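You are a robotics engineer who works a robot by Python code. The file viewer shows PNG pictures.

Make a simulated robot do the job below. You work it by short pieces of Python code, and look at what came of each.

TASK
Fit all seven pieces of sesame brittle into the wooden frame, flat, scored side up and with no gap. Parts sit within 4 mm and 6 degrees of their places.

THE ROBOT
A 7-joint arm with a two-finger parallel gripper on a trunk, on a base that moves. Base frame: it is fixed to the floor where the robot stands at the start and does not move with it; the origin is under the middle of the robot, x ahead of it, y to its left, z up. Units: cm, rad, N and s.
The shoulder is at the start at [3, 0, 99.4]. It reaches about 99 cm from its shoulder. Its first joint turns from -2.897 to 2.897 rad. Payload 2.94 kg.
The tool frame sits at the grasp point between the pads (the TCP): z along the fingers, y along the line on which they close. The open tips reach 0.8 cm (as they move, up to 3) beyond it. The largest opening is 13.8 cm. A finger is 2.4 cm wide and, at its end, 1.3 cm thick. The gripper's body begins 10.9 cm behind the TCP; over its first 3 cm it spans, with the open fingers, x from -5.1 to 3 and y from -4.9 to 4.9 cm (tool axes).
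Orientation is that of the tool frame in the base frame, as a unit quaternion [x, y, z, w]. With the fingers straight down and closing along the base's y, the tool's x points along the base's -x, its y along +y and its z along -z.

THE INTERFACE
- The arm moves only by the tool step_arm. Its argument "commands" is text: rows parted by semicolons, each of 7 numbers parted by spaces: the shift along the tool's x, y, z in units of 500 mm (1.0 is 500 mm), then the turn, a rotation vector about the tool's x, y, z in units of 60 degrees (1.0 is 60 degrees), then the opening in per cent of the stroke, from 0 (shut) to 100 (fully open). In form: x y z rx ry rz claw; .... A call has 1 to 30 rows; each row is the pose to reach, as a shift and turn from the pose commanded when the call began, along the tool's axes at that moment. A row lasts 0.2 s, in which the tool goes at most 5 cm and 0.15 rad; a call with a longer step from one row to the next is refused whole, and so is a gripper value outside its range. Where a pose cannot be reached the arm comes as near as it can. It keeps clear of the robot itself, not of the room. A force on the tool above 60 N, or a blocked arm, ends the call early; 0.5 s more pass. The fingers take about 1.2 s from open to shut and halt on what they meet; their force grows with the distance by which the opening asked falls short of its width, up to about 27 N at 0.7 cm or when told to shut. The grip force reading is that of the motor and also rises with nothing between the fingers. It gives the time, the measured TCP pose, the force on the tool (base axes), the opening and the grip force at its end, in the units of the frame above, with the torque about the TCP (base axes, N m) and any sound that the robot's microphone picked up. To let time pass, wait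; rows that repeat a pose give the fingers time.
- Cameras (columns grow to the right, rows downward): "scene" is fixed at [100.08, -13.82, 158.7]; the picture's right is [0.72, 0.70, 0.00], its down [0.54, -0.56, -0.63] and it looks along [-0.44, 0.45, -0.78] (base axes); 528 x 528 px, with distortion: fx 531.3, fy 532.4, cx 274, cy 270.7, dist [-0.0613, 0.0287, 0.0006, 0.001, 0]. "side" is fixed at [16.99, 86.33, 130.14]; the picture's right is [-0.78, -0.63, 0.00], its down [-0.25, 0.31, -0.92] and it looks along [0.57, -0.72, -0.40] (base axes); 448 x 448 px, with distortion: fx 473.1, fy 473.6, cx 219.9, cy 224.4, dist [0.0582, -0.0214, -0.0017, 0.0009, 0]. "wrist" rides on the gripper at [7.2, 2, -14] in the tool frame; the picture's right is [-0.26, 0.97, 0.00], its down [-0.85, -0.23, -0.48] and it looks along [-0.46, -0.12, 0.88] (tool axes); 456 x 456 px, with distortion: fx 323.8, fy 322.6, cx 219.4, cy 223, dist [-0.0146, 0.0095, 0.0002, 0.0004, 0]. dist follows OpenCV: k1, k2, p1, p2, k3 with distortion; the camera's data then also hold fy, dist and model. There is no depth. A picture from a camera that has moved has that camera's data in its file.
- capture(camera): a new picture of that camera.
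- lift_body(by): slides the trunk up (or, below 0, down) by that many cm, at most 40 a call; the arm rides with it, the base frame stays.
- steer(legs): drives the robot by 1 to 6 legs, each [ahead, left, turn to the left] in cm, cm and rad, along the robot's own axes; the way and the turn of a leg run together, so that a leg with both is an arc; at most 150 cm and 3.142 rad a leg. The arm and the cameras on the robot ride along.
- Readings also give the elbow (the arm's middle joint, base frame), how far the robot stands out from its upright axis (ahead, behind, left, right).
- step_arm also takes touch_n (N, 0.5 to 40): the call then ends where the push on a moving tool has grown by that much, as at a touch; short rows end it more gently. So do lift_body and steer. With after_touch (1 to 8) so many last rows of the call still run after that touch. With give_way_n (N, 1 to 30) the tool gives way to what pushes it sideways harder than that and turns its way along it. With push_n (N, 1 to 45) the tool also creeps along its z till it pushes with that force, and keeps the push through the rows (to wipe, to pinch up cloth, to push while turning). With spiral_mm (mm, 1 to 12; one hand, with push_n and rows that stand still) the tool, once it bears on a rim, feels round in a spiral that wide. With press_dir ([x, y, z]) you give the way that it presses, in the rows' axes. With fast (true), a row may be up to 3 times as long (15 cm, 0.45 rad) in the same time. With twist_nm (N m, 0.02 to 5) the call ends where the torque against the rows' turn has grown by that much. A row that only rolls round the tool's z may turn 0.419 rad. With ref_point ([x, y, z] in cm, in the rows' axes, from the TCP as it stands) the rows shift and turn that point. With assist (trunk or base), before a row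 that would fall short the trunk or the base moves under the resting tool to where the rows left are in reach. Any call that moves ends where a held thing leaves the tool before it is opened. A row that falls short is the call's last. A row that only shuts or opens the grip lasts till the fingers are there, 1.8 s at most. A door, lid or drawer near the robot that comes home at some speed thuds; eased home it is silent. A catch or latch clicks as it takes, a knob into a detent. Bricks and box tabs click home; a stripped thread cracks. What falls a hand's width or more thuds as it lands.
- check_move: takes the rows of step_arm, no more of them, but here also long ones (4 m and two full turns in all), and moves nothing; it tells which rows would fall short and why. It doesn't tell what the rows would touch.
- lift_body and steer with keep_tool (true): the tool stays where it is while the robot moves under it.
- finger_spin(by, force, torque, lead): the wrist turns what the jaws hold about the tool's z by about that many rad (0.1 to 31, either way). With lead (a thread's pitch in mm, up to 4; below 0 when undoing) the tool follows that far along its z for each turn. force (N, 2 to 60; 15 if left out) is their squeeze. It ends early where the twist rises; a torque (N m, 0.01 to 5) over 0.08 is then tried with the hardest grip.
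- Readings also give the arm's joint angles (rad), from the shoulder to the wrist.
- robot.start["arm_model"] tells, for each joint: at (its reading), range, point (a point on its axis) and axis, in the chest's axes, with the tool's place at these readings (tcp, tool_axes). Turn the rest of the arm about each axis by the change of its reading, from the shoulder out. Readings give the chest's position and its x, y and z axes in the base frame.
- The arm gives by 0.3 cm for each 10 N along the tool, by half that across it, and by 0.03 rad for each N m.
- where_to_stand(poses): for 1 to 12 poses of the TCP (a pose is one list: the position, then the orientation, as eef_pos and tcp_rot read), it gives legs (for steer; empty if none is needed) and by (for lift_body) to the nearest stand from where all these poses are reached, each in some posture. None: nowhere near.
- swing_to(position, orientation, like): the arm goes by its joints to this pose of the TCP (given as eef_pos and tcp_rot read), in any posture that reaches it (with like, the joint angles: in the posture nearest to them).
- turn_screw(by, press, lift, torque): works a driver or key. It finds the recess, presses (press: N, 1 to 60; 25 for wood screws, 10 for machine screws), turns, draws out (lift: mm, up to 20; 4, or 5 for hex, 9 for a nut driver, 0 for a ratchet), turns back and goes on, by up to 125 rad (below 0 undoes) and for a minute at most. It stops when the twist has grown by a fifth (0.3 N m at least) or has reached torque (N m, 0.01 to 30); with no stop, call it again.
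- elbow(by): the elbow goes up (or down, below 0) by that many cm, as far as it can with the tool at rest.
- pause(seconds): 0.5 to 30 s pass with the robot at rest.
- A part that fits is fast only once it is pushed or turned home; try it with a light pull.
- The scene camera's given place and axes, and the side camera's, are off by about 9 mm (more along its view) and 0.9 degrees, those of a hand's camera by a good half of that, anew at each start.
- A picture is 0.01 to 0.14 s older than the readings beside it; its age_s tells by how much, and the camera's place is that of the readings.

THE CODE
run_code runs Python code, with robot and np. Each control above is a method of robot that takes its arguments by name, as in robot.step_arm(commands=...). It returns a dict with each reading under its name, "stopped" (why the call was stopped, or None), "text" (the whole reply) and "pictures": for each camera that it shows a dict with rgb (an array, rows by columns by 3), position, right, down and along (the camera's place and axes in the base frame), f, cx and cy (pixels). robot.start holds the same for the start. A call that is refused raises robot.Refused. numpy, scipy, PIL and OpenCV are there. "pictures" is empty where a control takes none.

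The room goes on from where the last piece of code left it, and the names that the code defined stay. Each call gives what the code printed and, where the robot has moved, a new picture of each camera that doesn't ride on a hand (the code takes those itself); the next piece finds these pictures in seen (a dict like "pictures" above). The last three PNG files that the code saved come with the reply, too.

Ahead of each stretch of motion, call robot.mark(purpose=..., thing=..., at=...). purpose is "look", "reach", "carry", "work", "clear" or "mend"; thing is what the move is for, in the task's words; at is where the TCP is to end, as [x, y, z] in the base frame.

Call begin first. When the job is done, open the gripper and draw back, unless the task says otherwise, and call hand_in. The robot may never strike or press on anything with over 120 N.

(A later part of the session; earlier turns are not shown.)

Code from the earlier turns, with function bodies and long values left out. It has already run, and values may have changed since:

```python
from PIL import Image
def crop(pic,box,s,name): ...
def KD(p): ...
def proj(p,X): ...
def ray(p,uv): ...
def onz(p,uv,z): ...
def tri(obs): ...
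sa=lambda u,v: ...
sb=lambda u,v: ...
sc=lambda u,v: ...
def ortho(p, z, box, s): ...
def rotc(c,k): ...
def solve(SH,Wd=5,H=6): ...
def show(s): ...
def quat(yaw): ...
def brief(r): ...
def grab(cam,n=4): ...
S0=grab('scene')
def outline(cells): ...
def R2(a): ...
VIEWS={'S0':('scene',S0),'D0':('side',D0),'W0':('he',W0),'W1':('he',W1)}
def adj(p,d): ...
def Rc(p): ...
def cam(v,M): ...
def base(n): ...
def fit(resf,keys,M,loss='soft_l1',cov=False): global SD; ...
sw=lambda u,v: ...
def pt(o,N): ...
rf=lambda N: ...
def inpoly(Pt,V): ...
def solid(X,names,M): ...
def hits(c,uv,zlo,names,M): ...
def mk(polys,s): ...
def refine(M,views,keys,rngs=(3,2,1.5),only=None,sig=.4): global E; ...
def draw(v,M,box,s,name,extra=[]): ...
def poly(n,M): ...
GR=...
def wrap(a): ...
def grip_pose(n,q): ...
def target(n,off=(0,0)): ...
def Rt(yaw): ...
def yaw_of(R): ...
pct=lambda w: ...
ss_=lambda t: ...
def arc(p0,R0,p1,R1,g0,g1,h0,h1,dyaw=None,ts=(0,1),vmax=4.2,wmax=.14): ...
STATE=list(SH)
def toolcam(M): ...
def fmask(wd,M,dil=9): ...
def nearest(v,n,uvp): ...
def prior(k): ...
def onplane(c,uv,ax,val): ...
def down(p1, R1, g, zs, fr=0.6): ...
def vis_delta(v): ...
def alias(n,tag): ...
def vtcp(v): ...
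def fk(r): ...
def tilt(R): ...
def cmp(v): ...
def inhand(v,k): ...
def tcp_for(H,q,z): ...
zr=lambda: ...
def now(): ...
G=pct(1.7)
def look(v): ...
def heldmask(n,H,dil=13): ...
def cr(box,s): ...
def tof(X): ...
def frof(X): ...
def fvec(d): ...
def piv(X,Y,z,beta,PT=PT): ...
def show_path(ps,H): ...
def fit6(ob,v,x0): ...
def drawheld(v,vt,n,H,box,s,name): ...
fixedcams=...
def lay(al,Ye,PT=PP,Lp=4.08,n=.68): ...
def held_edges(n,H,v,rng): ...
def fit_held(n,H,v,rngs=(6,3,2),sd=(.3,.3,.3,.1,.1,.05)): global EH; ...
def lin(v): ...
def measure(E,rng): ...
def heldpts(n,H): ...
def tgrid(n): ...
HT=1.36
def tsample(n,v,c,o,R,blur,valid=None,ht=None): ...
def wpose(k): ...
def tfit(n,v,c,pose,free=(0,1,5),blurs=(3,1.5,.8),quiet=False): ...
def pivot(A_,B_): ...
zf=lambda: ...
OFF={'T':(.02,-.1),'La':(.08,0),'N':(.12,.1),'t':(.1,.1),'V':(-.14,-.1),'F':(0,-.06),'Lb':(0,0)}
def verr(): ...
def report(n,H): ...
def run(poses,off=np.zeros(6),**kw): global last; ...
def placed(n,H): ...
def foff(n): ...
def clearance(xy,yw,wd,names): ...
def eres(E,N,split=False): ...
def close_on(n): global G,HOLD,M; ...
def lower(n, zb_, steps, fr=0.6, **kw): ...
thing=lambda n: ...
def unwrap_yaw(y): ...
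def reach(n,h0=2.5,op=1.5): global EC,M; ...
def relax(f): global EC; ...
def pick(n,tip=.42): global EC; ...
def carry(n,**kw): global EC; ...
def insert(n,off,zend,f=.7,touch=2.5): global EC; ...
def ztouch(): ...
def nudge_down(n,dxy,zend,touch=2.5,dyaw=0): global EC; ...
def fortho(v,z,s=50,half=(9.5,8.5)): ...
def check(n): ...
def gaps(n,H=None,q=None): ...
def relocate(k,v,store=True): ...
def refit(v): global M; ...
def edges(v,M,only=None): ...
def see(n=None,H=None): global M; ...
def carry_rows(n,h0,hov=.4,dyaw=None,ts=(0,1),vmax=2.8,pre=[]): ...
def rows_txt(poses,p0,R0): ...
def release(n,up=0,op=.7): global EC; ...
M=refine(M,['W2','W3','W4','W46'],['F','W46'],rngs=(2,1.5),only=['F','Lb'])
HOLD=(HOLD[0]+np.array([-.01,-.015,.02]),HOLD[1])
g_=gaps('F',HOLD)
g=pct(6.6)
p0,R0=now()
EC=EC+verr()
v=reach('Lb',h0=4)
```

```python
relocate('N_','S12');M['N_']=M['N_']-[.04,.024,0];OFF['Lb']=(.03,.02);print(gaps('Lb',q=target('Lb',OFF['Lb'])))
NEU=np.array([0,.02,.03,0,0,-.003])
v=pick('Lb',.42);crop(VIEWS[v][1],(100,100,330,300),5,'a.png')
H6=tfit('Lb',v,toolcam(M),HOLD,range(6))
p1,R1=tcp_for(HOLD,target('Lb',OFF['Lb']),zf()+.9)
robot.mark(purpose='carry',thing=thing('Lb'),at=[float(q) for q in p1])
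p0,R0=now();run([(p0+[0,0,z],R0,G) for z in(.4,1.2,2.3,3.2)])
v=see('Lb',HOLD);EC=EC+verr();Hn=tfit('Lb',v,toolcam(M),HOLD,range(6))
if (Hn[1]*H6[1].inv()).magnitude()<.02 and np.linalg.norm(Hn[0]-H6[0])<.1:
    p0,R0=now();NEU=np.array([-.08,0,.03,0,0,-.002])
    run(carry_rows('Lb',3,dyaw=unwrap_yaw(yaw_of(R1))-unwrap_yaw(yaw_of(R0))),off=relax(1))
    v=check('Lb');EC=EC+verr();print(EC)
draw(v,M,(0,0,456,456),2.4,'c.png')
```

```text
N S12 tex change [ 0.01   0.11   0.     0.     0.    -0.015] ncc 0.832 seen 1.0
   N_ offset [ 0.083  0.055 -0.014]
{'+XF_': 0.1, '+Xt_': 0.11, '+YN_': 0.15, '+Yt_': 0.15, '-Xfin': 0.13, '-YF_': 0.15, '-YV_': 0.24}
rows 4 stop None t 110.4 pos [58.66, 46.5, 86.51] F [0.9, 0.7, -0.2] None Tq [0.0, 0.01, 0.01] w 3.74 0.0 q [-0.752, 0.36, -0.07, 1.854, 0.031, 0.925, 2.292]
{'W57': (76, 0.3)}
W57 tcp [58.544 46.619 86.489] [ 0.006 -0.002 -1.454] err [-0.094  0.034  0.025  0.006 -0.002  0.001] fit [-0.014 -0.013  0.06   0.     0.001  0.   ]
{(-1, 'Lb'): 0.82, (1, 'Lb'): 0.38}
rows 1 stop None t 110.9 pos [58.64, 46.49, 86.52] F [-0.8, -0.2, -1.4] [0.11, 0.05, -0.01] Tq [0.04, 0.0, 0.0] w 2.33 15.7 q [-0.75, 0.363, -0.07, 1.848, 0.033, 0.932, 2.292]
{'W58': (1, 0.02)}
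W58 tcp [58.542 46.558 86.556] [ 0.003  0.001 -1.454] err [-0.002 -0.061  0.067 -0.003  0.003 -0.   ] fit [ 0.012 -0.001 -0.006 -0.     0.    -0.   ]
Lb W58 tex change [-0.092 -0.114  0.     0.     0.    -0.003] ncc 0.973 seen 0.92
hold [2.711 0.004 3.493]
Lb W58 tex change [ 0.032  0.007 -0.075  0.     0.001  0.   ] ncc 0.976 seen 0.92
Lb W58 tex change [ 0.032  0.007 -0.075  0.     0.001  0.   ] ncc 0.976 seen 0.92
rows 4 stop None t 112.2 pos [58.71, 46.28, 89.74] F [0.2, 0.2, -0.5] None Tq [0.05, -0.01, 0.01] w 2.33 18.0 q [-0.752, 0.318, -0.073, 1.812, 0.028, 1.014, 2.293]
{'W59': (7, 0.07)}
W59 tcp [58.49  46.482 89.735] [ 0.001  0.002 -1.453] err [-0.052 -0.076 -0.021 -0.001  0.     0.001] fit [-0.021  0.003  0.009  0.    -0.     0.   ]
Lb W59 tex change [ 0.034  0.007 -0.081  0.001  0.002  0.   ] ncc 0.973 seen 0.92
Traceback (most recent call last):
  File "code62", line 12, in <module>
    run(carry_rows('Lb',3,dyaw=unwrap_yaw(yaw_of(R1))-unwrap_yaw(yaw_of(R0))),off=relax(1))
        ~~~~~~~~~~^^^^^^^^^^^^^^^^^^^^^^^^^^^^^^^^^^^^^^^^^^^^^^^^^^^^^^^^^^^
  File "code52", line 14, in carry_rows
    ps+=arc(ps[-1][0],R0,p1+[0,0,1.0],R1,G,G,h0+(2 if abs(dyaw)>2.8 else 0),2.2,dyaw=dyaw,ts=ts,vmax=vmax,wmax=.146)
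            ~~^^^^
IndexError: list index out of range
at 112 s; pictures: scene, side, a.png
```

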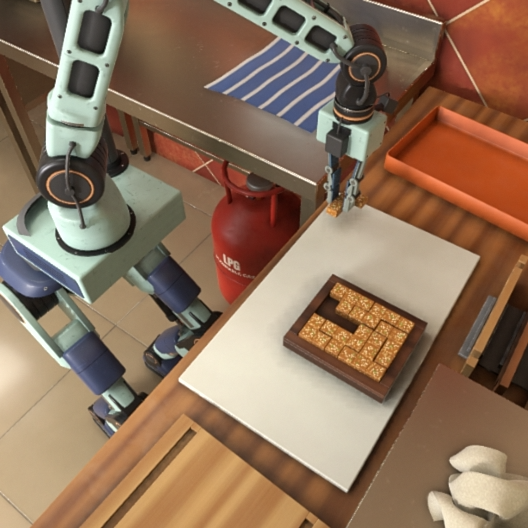

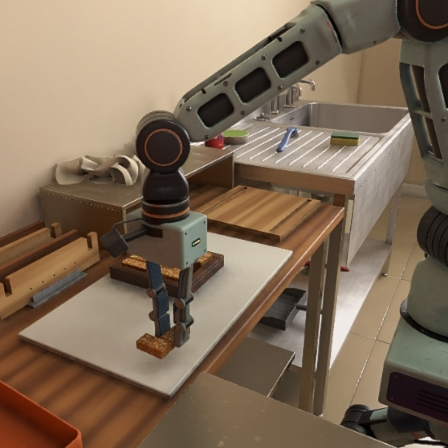

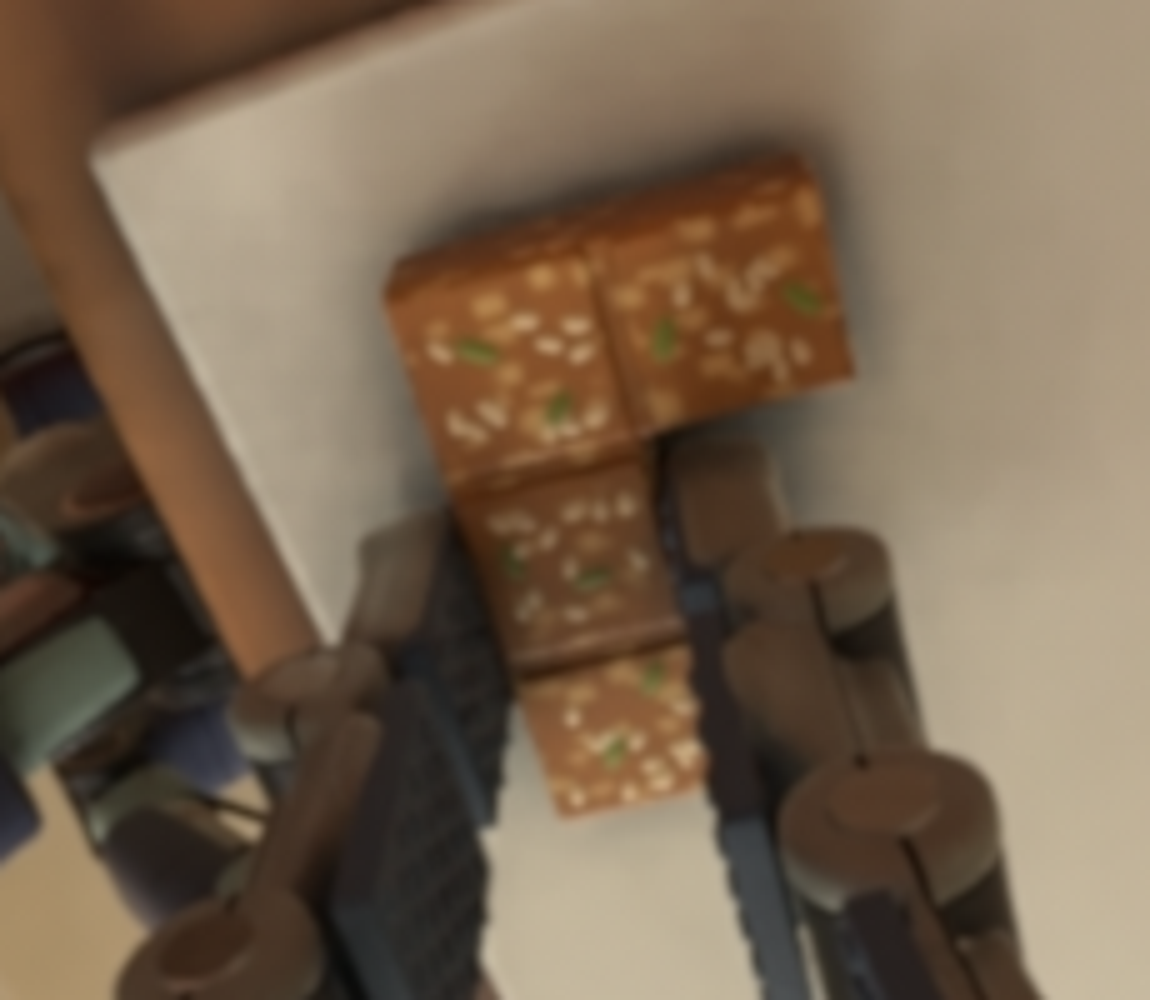

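```python
HOLD=Hn
p1,R1=tcp_for(HOLD,target('Lb',OFF['Lb']),zf()+M['pc'][2]+.4);p0,R0=now()
ps=arc(p0,R0,p1+[0,0,1.],R1,G,G,4,2.2,dyaw=unwrap_yaw(yaw_of(R1))-unwrap_yaw(yaw_of(R0)),vmax=2.8,wmax=.146)+[(p1+[0,0,.35],R1,G),(p1,R1,G)]
run(ps,off=relax(1))
v=check('Lb');EC=EC+verr();print(EC)
draw(v,M,(0,0,456,456),2.4,'c.png')
```

```text
rows 16 stop None t 115.6 pos [74.99, 27.04, 90.19] F [-0.2, -0.5, -0.4] None Tq [-0.01, 0.0, -0.03] w 2.33 18.4 q [-0.145, 0.382, 0.012, 1.698, -0.003, 1.063, 0.143]
{'W60': (105, 0.08)}
W60 tcp [74.777 27.038 90.224] [0.001 0.004 0.186] err [-0.005 -0.058 -0.062  0.     0.004 -0.002] fit [ 0.002 -0.06   0.008 -0.     0.001 -0.001]
Lb W60 tex change [ 0.011 -0.008  0.039 -0.008 -0.002  0.   ] ncc 0.857 seen 0.92
t W60 tex change [0.018 0.015 0.    0.    0.    0.002] ncc 0.926 seen 0.8
   t_ offset [0.07  0.084 0.001]
V W60 tex change [0.02  0.016 0.    0.    0.    0.002] ncc 0.828 seen 0.92
   V_ offset [ 0.089 -0.109  0.   ]
Lb offset from nominal [ 0.004 -0.03   1.708] want (0.03, 0.02) turn [ 0.001  0.003 -0.002]
{'+XF_': 0.13, '+Xt_': 0.16, '+YN_': 0.21, '+Yt_': 0.21, '-Xfin': 0.1, '-YF_': 0.1, '-YV_': 0.18}
[-0.085 -0.058 -0.032  0.     0.004 -0.004]
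at 116 s; pictures: scene, side, c.png
```

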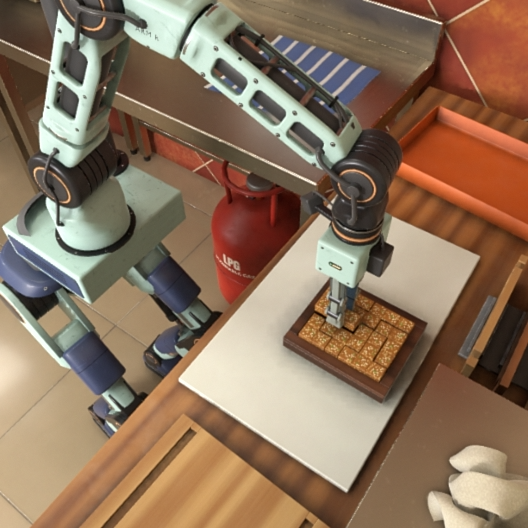

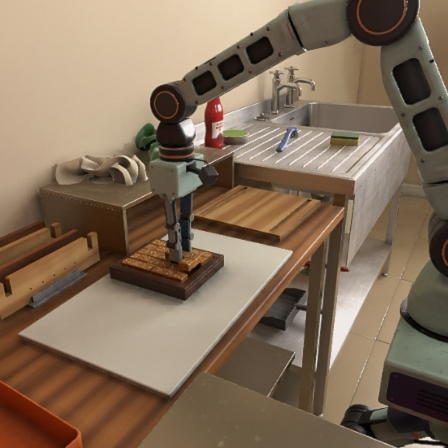

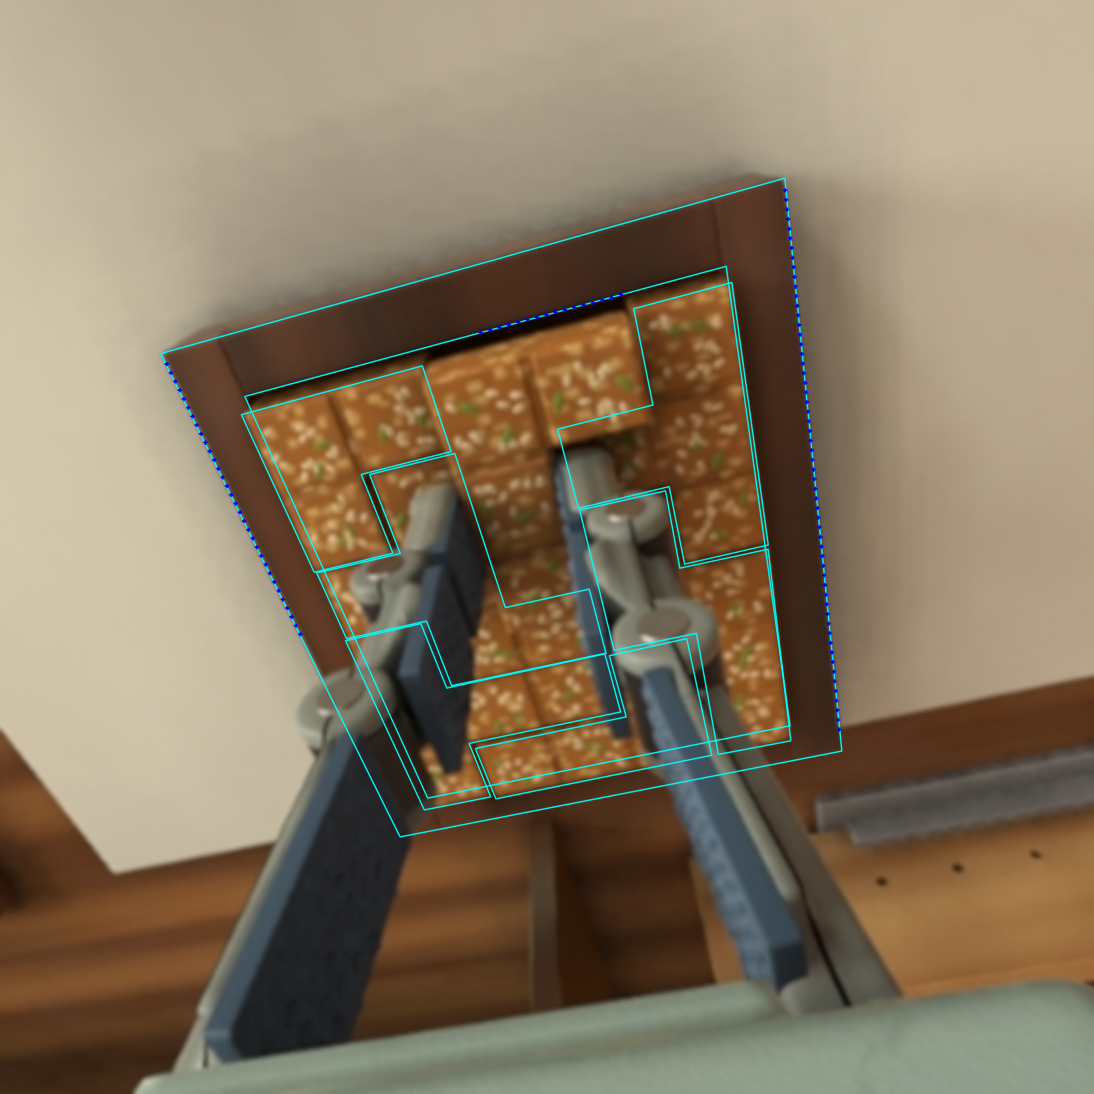

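```python
v=nudge_down('Lb',(.09,0),.97)
```

```text
Lb offset from nominal [ 0.004 -0.03   1.708] want (0.03, 0.02) turn [ 0.001  0.003 -0.002]
rows 5 stop None t 116.9 pos [75.0, 27.1, 89.49] F [-0.2, -0.3, -0.9] None Tq [0.02, 0.0, 0.0] w 2.33 18.7 q [-0.145, 0.393, 0.012, 1.703, -0.003, 1.047, 0.145]
{'W61': (97, 0.06)}
W61 tcp [74.851 27.112 89.548] [-0.001  0.004  0.185] err [-0.014  0.058  0.062 -0.001  0.    -0.001] fit [-0.013 -0.076  0.051 -0.     0.001 -0.001]
Lb W61 tex change [ 0.01  -0.008  0.038 -0.008 -0.002  0.   ] ncc 0.856 seen 0.92
t W61 tex change [-0.003 -0.002  0.     0.     0.    -0.   ] ncc 0.929 seen 0.8
   t_ offset [0.067 0.083 0.001]
V W61 tex change [0.001 0.003 0.    0.    0.    0.   ] ncc 0.825 seen 0.94
   V_ offset [ 0.091 -0.106  0.001]
Lb offset from nominal [0.089 0.027 1.032] want (0.03, 0.02) turn [ 0.     0.004 -0.003]
{'+XF_': 0.05, '+Xt_': 0.07, '+YN_': 0.15, '+Yt_': 0.15, '-Xfin': 0.19, '-YF_': 0.16, '-YV_': 0.23}
EC [-0.1    0.     0.03  -0.001  0.004 -0.005]
at 117 s; pictures: scene, side
```

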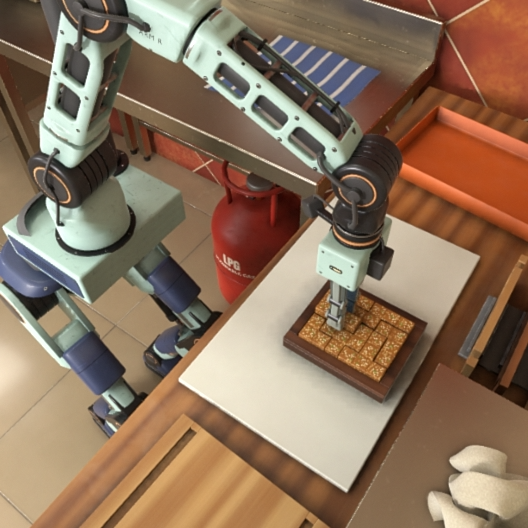

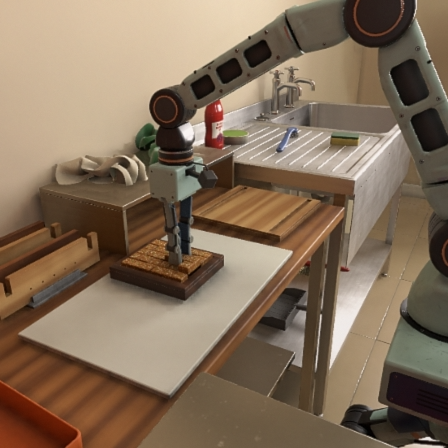

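```python
placed('Lb',HOLD);p0,R0=now();p=p0+[0,0,-.09]
robot.mark(purpose='clear',thing=thing('Lb'),at=[float(q) for q in p])
run([(p,R0,G),(p,R0,pct(3.4))])
v=see();EC=EC+verr()
for k in STATE:relocate(k,v)
tfit('Lb',v,cam(v,M),wpose('Lb_'),range(6));fixedcams(13)
crop(VIEWS[v][1],(50,60,370,360),3.4,'c.png');crop(VIEWS['D13'][1],(105,225,230,305),9,'a.png')
```

```text
rows 2 stop None t 117.5 pos [75.07, 27.09, 89.58] F [-0.4, 0.2, 0.8] None Tq [0.0, 0.03, -0.01] w 3.38 0.0 q [-0.145, 0.393, 0.012, 1.705, -0.003, 1.045, 0.145]
{'W62': (91, 0.07)}
W62 tcp [74.853 27.138 89.48 ] [0.    0.004 0.186] err [ 0.002  0.026  0.022  0.001 -0.     0.001] fit [-0.107 -0.016  0.073 -0.    -0.001  0.   ]
t W62 tex change [ 0.009 -0.003  0.     0.     0.     0.001] ncc 0.939 seen 0.65
   t_ offset [0.076 0.079 0.001]
V W62 tex change [ 0.015  0.002  0.     0.     0.    -0.   ] ncc 0.83 seen 0.88
   V_ offset [ 0.106 -0.107  0.   ]
Lb W62 tex change [-0.02   0.007  0.     0.     0.     0.006] ncc 0.868 seen 1.0
   Lb_ offset [0.071 0.037 0.003]
Lb W62 tex change [ 0.054 -0.002 -0.134  0.    -0.002  0.   ] ncc 0.874 seen 1.0
at 118 s; pictures: scene, side, c.png, a.png
```

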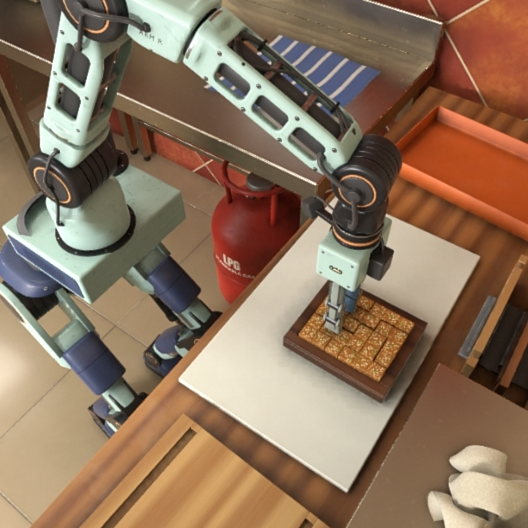

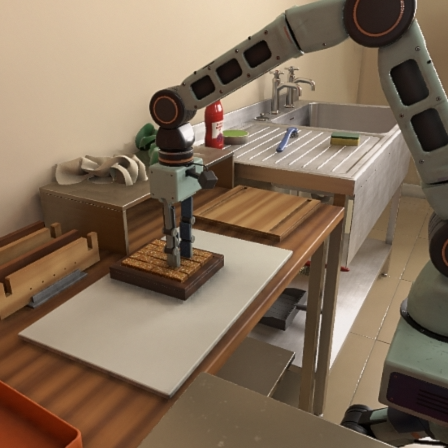

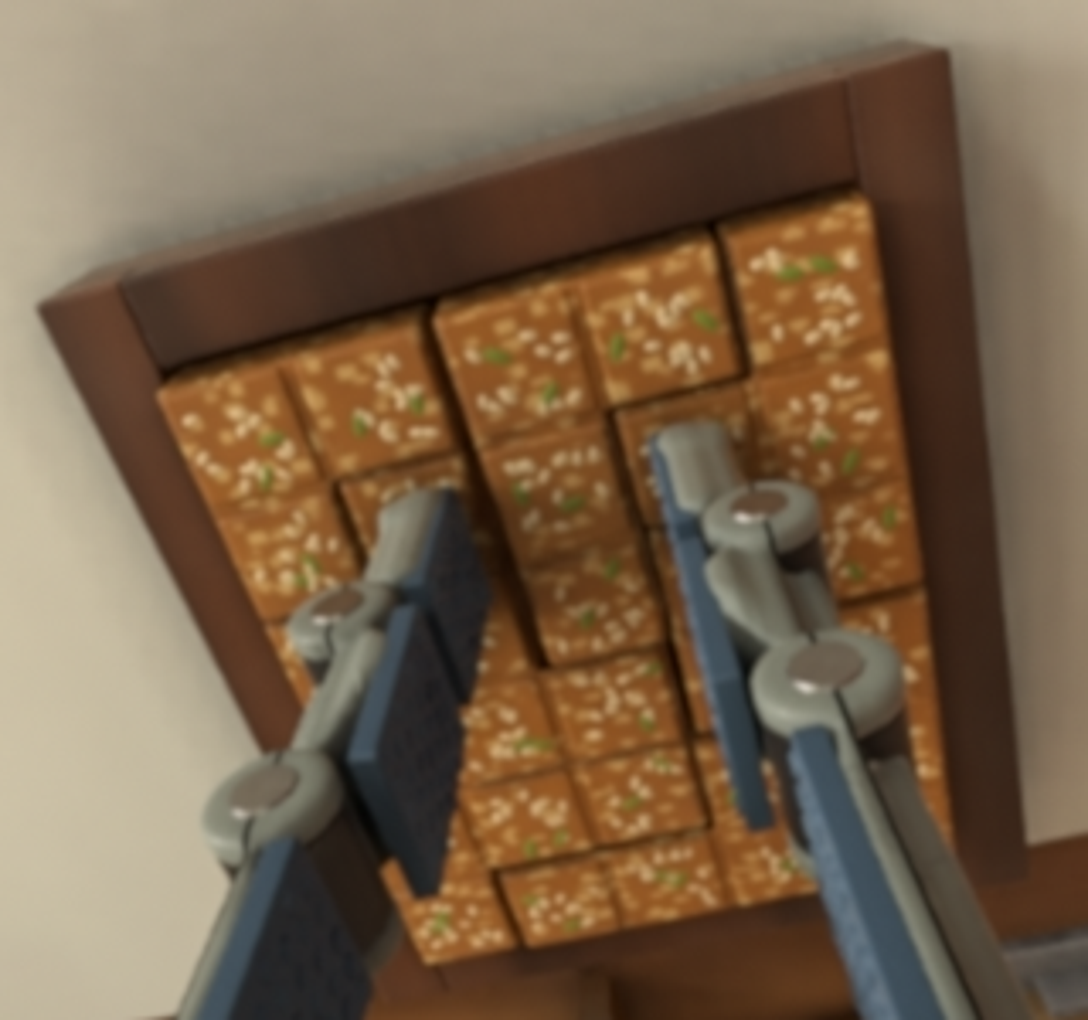

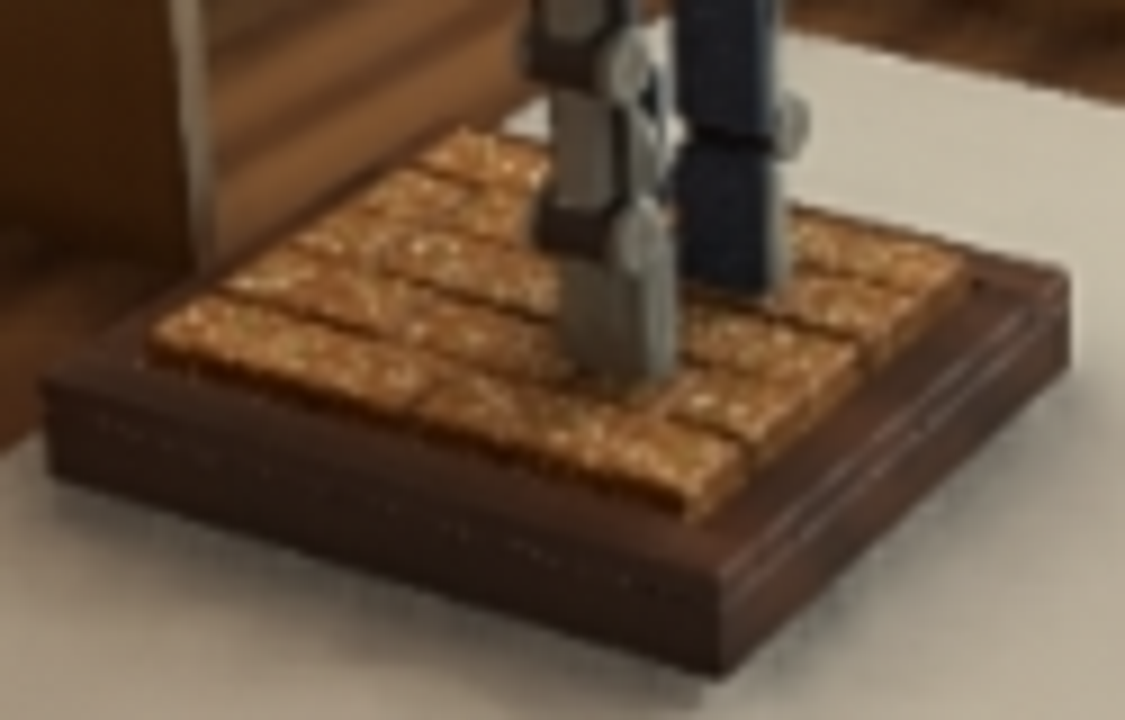

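```python
p0,R0=now();p1=np.array([67.,24.5,104.])
robot.mark(purpose='clear',thing='wooden frame with the sesame brittle',at=[float(q) for q in p1])
run(arc(p0,R0,p1,R0,pct(3.4),100,8,-2,dyaw=0,ts=(.1,1),vmax=3))
v=see();fixedcams(14)
for k in STATE:
    relocate(k,v)
    for vv in('S14','D14'):relocate(k,vv,False)
im,_,_=fortho(v,HT-M['fd'][0]);Image.fromarray(np.clip(im,0,255).astype(np.uint8)).save('c.png')
crop(VIEWS['D14'][1],(105,225,230,305),9,'a.png')
Image.fromarray(np.hstack([S0['rgb'],VIEWS['S14'][1]['rgb']])).save('b.png')
```

```text
rows 9 stop None t 119.8 pos [67.29, 24.47, 103.82] F [-0.3, 0.9, 0.3] None Tq [0.01, -0.01, -0.01] w 13.79 0.2 q [-0.14, 0.061, 0.016, 1.724, 0.002, 1.353, 0.141]
{'W63': (63, 0.08)}
W63 tcp [ 67.167  24.435 103.861] [ 0.004 -0.002  0.186] err [ 0.167 -0.065 -0.139  0.004 -0.006 -0.001] fit [-0.023 -0.049  0.03   0.     0.    -0.   ]
T W63 tex change [ 0.127  0.014  0.     0.     0.    -0.001] ncc 0.836 seen 1.0
   T_ offset [ 0.056 -0.125 -0.001]
T S14 tex change [-0.05   0.006  0.     0.     0.     0.001] ncc 0.89 seen 1.0
   T_ offset [ 0.007 -0.109  0.   ]
T D14 tex change [-0.176  0.064  0.     0.     0.     0.004] ncc 0.446 seen 1.0
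   T_ offset [-0.106 -0.03   0.004]
La W63 tex change [ 0.106  0.022  0.     0.     0.    -0.001] ncc 0.836 seen 1.0
   La_ offset [ 0.142 -0.114  0.005]
La S14 tex change [-0.052  0.005  0.     0.     0.    -0.001] ncc 0.881 seen 1.0
   La_ offset [ 0.091 -0.1    0.004]
La D14 tex change [-0.146  0.048  0.     0.     0.     0.003] ncc 0.501 seen 1.0
   La_ offset [ 0.008 -0.04   0.008]
N W63 tex change [0.099 0.02  0.    0.    0.    0.   ] ncc 0.866 seen 1.0
   N_ offset [ 0.14   0.041 -0.014]
N S14 tex change [-0.058  0.004  0.     0.     0.    -0.001] ncc 0.834 seen 1.0
   N_ offset [ 0.084  0.055 -0.015]
N D14 tex change [-0.147  0.06   0.     0.     0.     0.001] ncc 0.522 seen 1.0
   N_ offset [ 0.006  0.126 -0.013]
t W63 tex change [ 0.078  0.019  0.     0.     0.    -0.001] ncc 0.887 seen 1.0
   t_ offset [ 0.156  0.083 -0.   ]
t S14 tex change [-0.065 -0.004  0.     0.     0.    -0.   ] ncc 0.838 seen 1.0
   t_ offset [ 0.092  0.091 -0.   ]
t D14 tex change [-0.099  0.024  0.     0.     0.     0.005] ncc 0.604 seen 1.0
   t_ offset [0.064 0.124 0.005]
V W63 tex change [ 0.068 -0.006  0.     0.     0.    -0.001] ncc 0.799 seen 1.0
   V_ offset [ 0.172 -0.126 -0.   ]
V S14 tex change [-0.065 -0.004  0.     0.     0.     0.002] ncc 0.779 seen 1.0
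   V_ offset [ 0.107 -0.118  0.002]
V D14 tex change [-0.121  0.042  0.     0.     0.    -0.015] ncc 0.442 seen 1.0
   V_ offset [ 0.06  -0.063 -0.015]
F W63 tex change [ 0.13  -0.038  0.     0.     0.     0.002] ncc 0.829 seen 1.0
   F_ offset [ 0.145 -0.12  -0.004]
F S14 tex change [-0.06   0.011  0.     0.     0.     0.002] ncc 0.857 seen 1.0
   F_ offset [ 0.088 -0.099 -0.002]
F D14 tex change [-0.101  0.016  0.     0.     0.    -0.006] ncc 0.472 seen 1.0
   F_ offset [ 0.049 -0.086 -0.01 ]
Lb W63 tex change [0.078 0.001 0.    0.    0.    0.001] ncc 0.813 seen 1.0
   Lb_ offset [0.148 0.024 0.004]
Lb S14 tex change [-0.07  -0.007  0.     0.     0.    -0.003] ncc 0.751 seen 1.0
   Lb_ offset [0.078 0.03  0.002]
Lb D14 tex change [-0.144  0.043  0.     0.     0.    -0.008] ncc 0.463 seen 1.0
   Lb_ offset [ 0.014  0.092 -0.003]
at 120 s; pictures: scene, side, c.png, a.png, b.png
```

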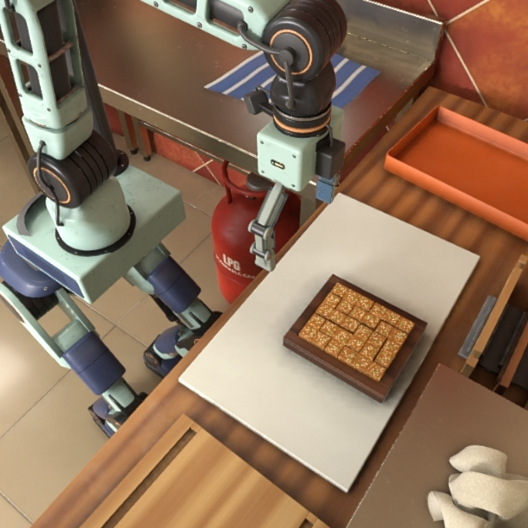

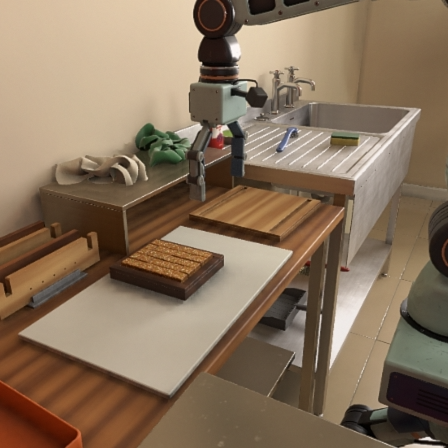

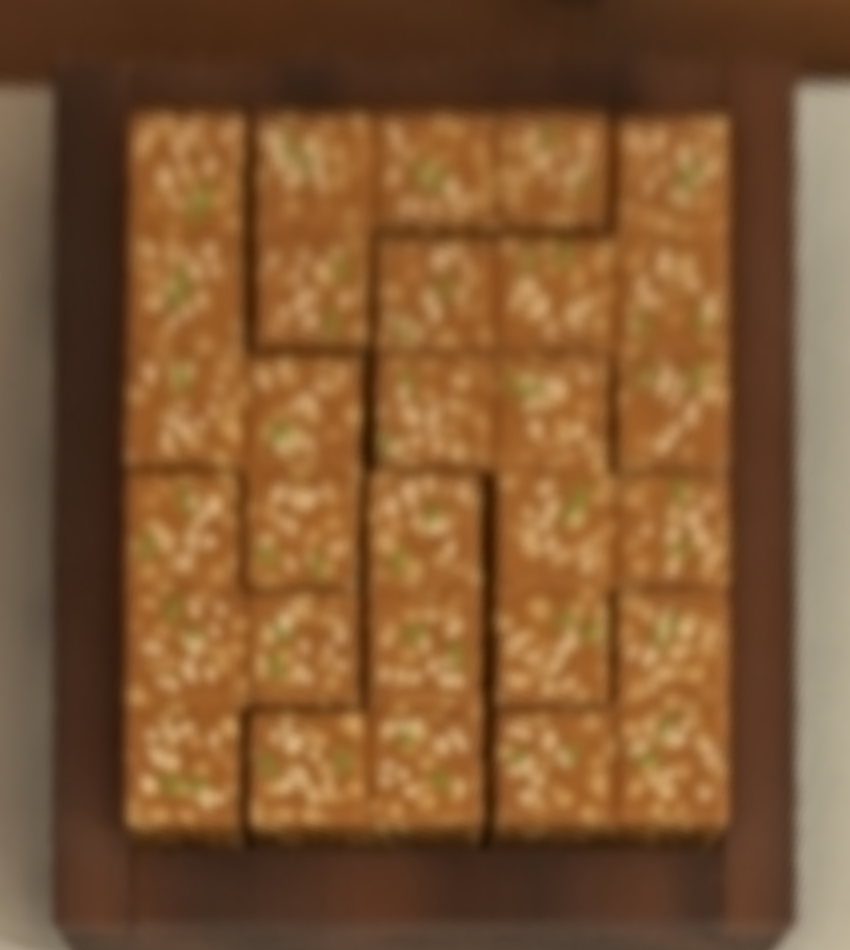

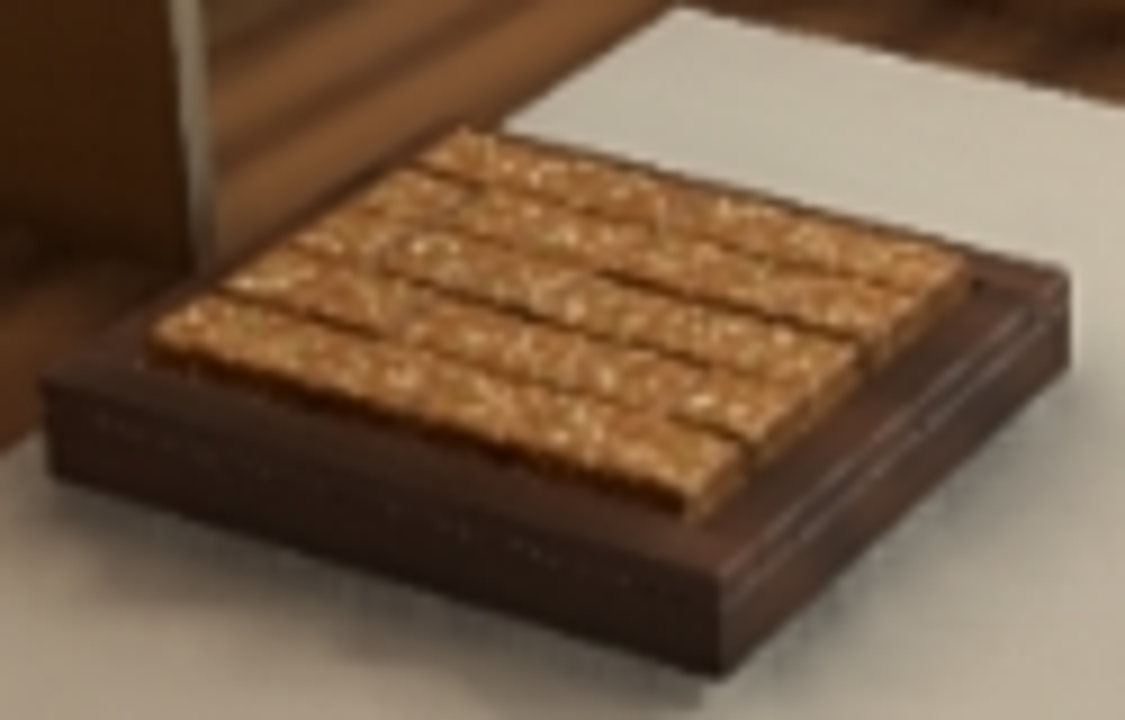

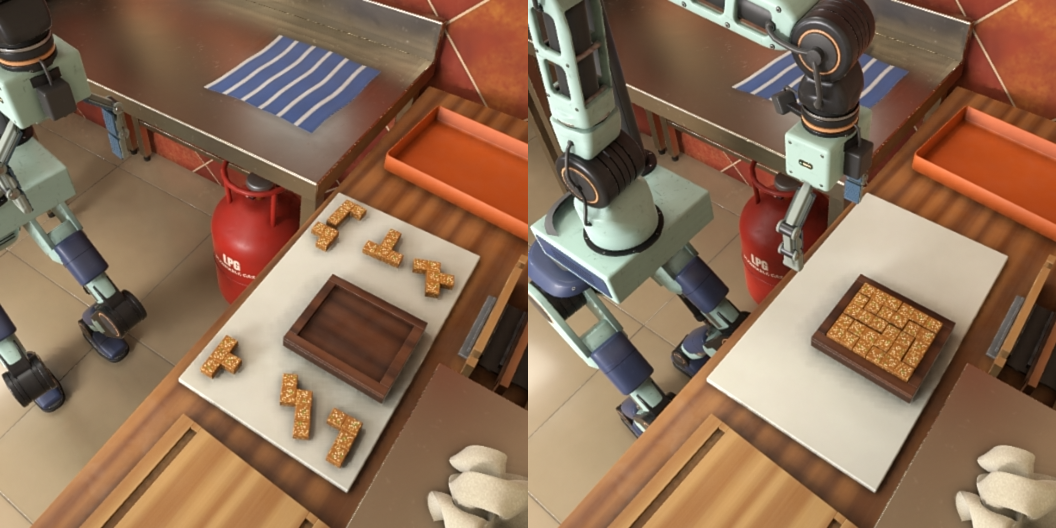

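Request:
hand_in()

```text
Handed in.
```

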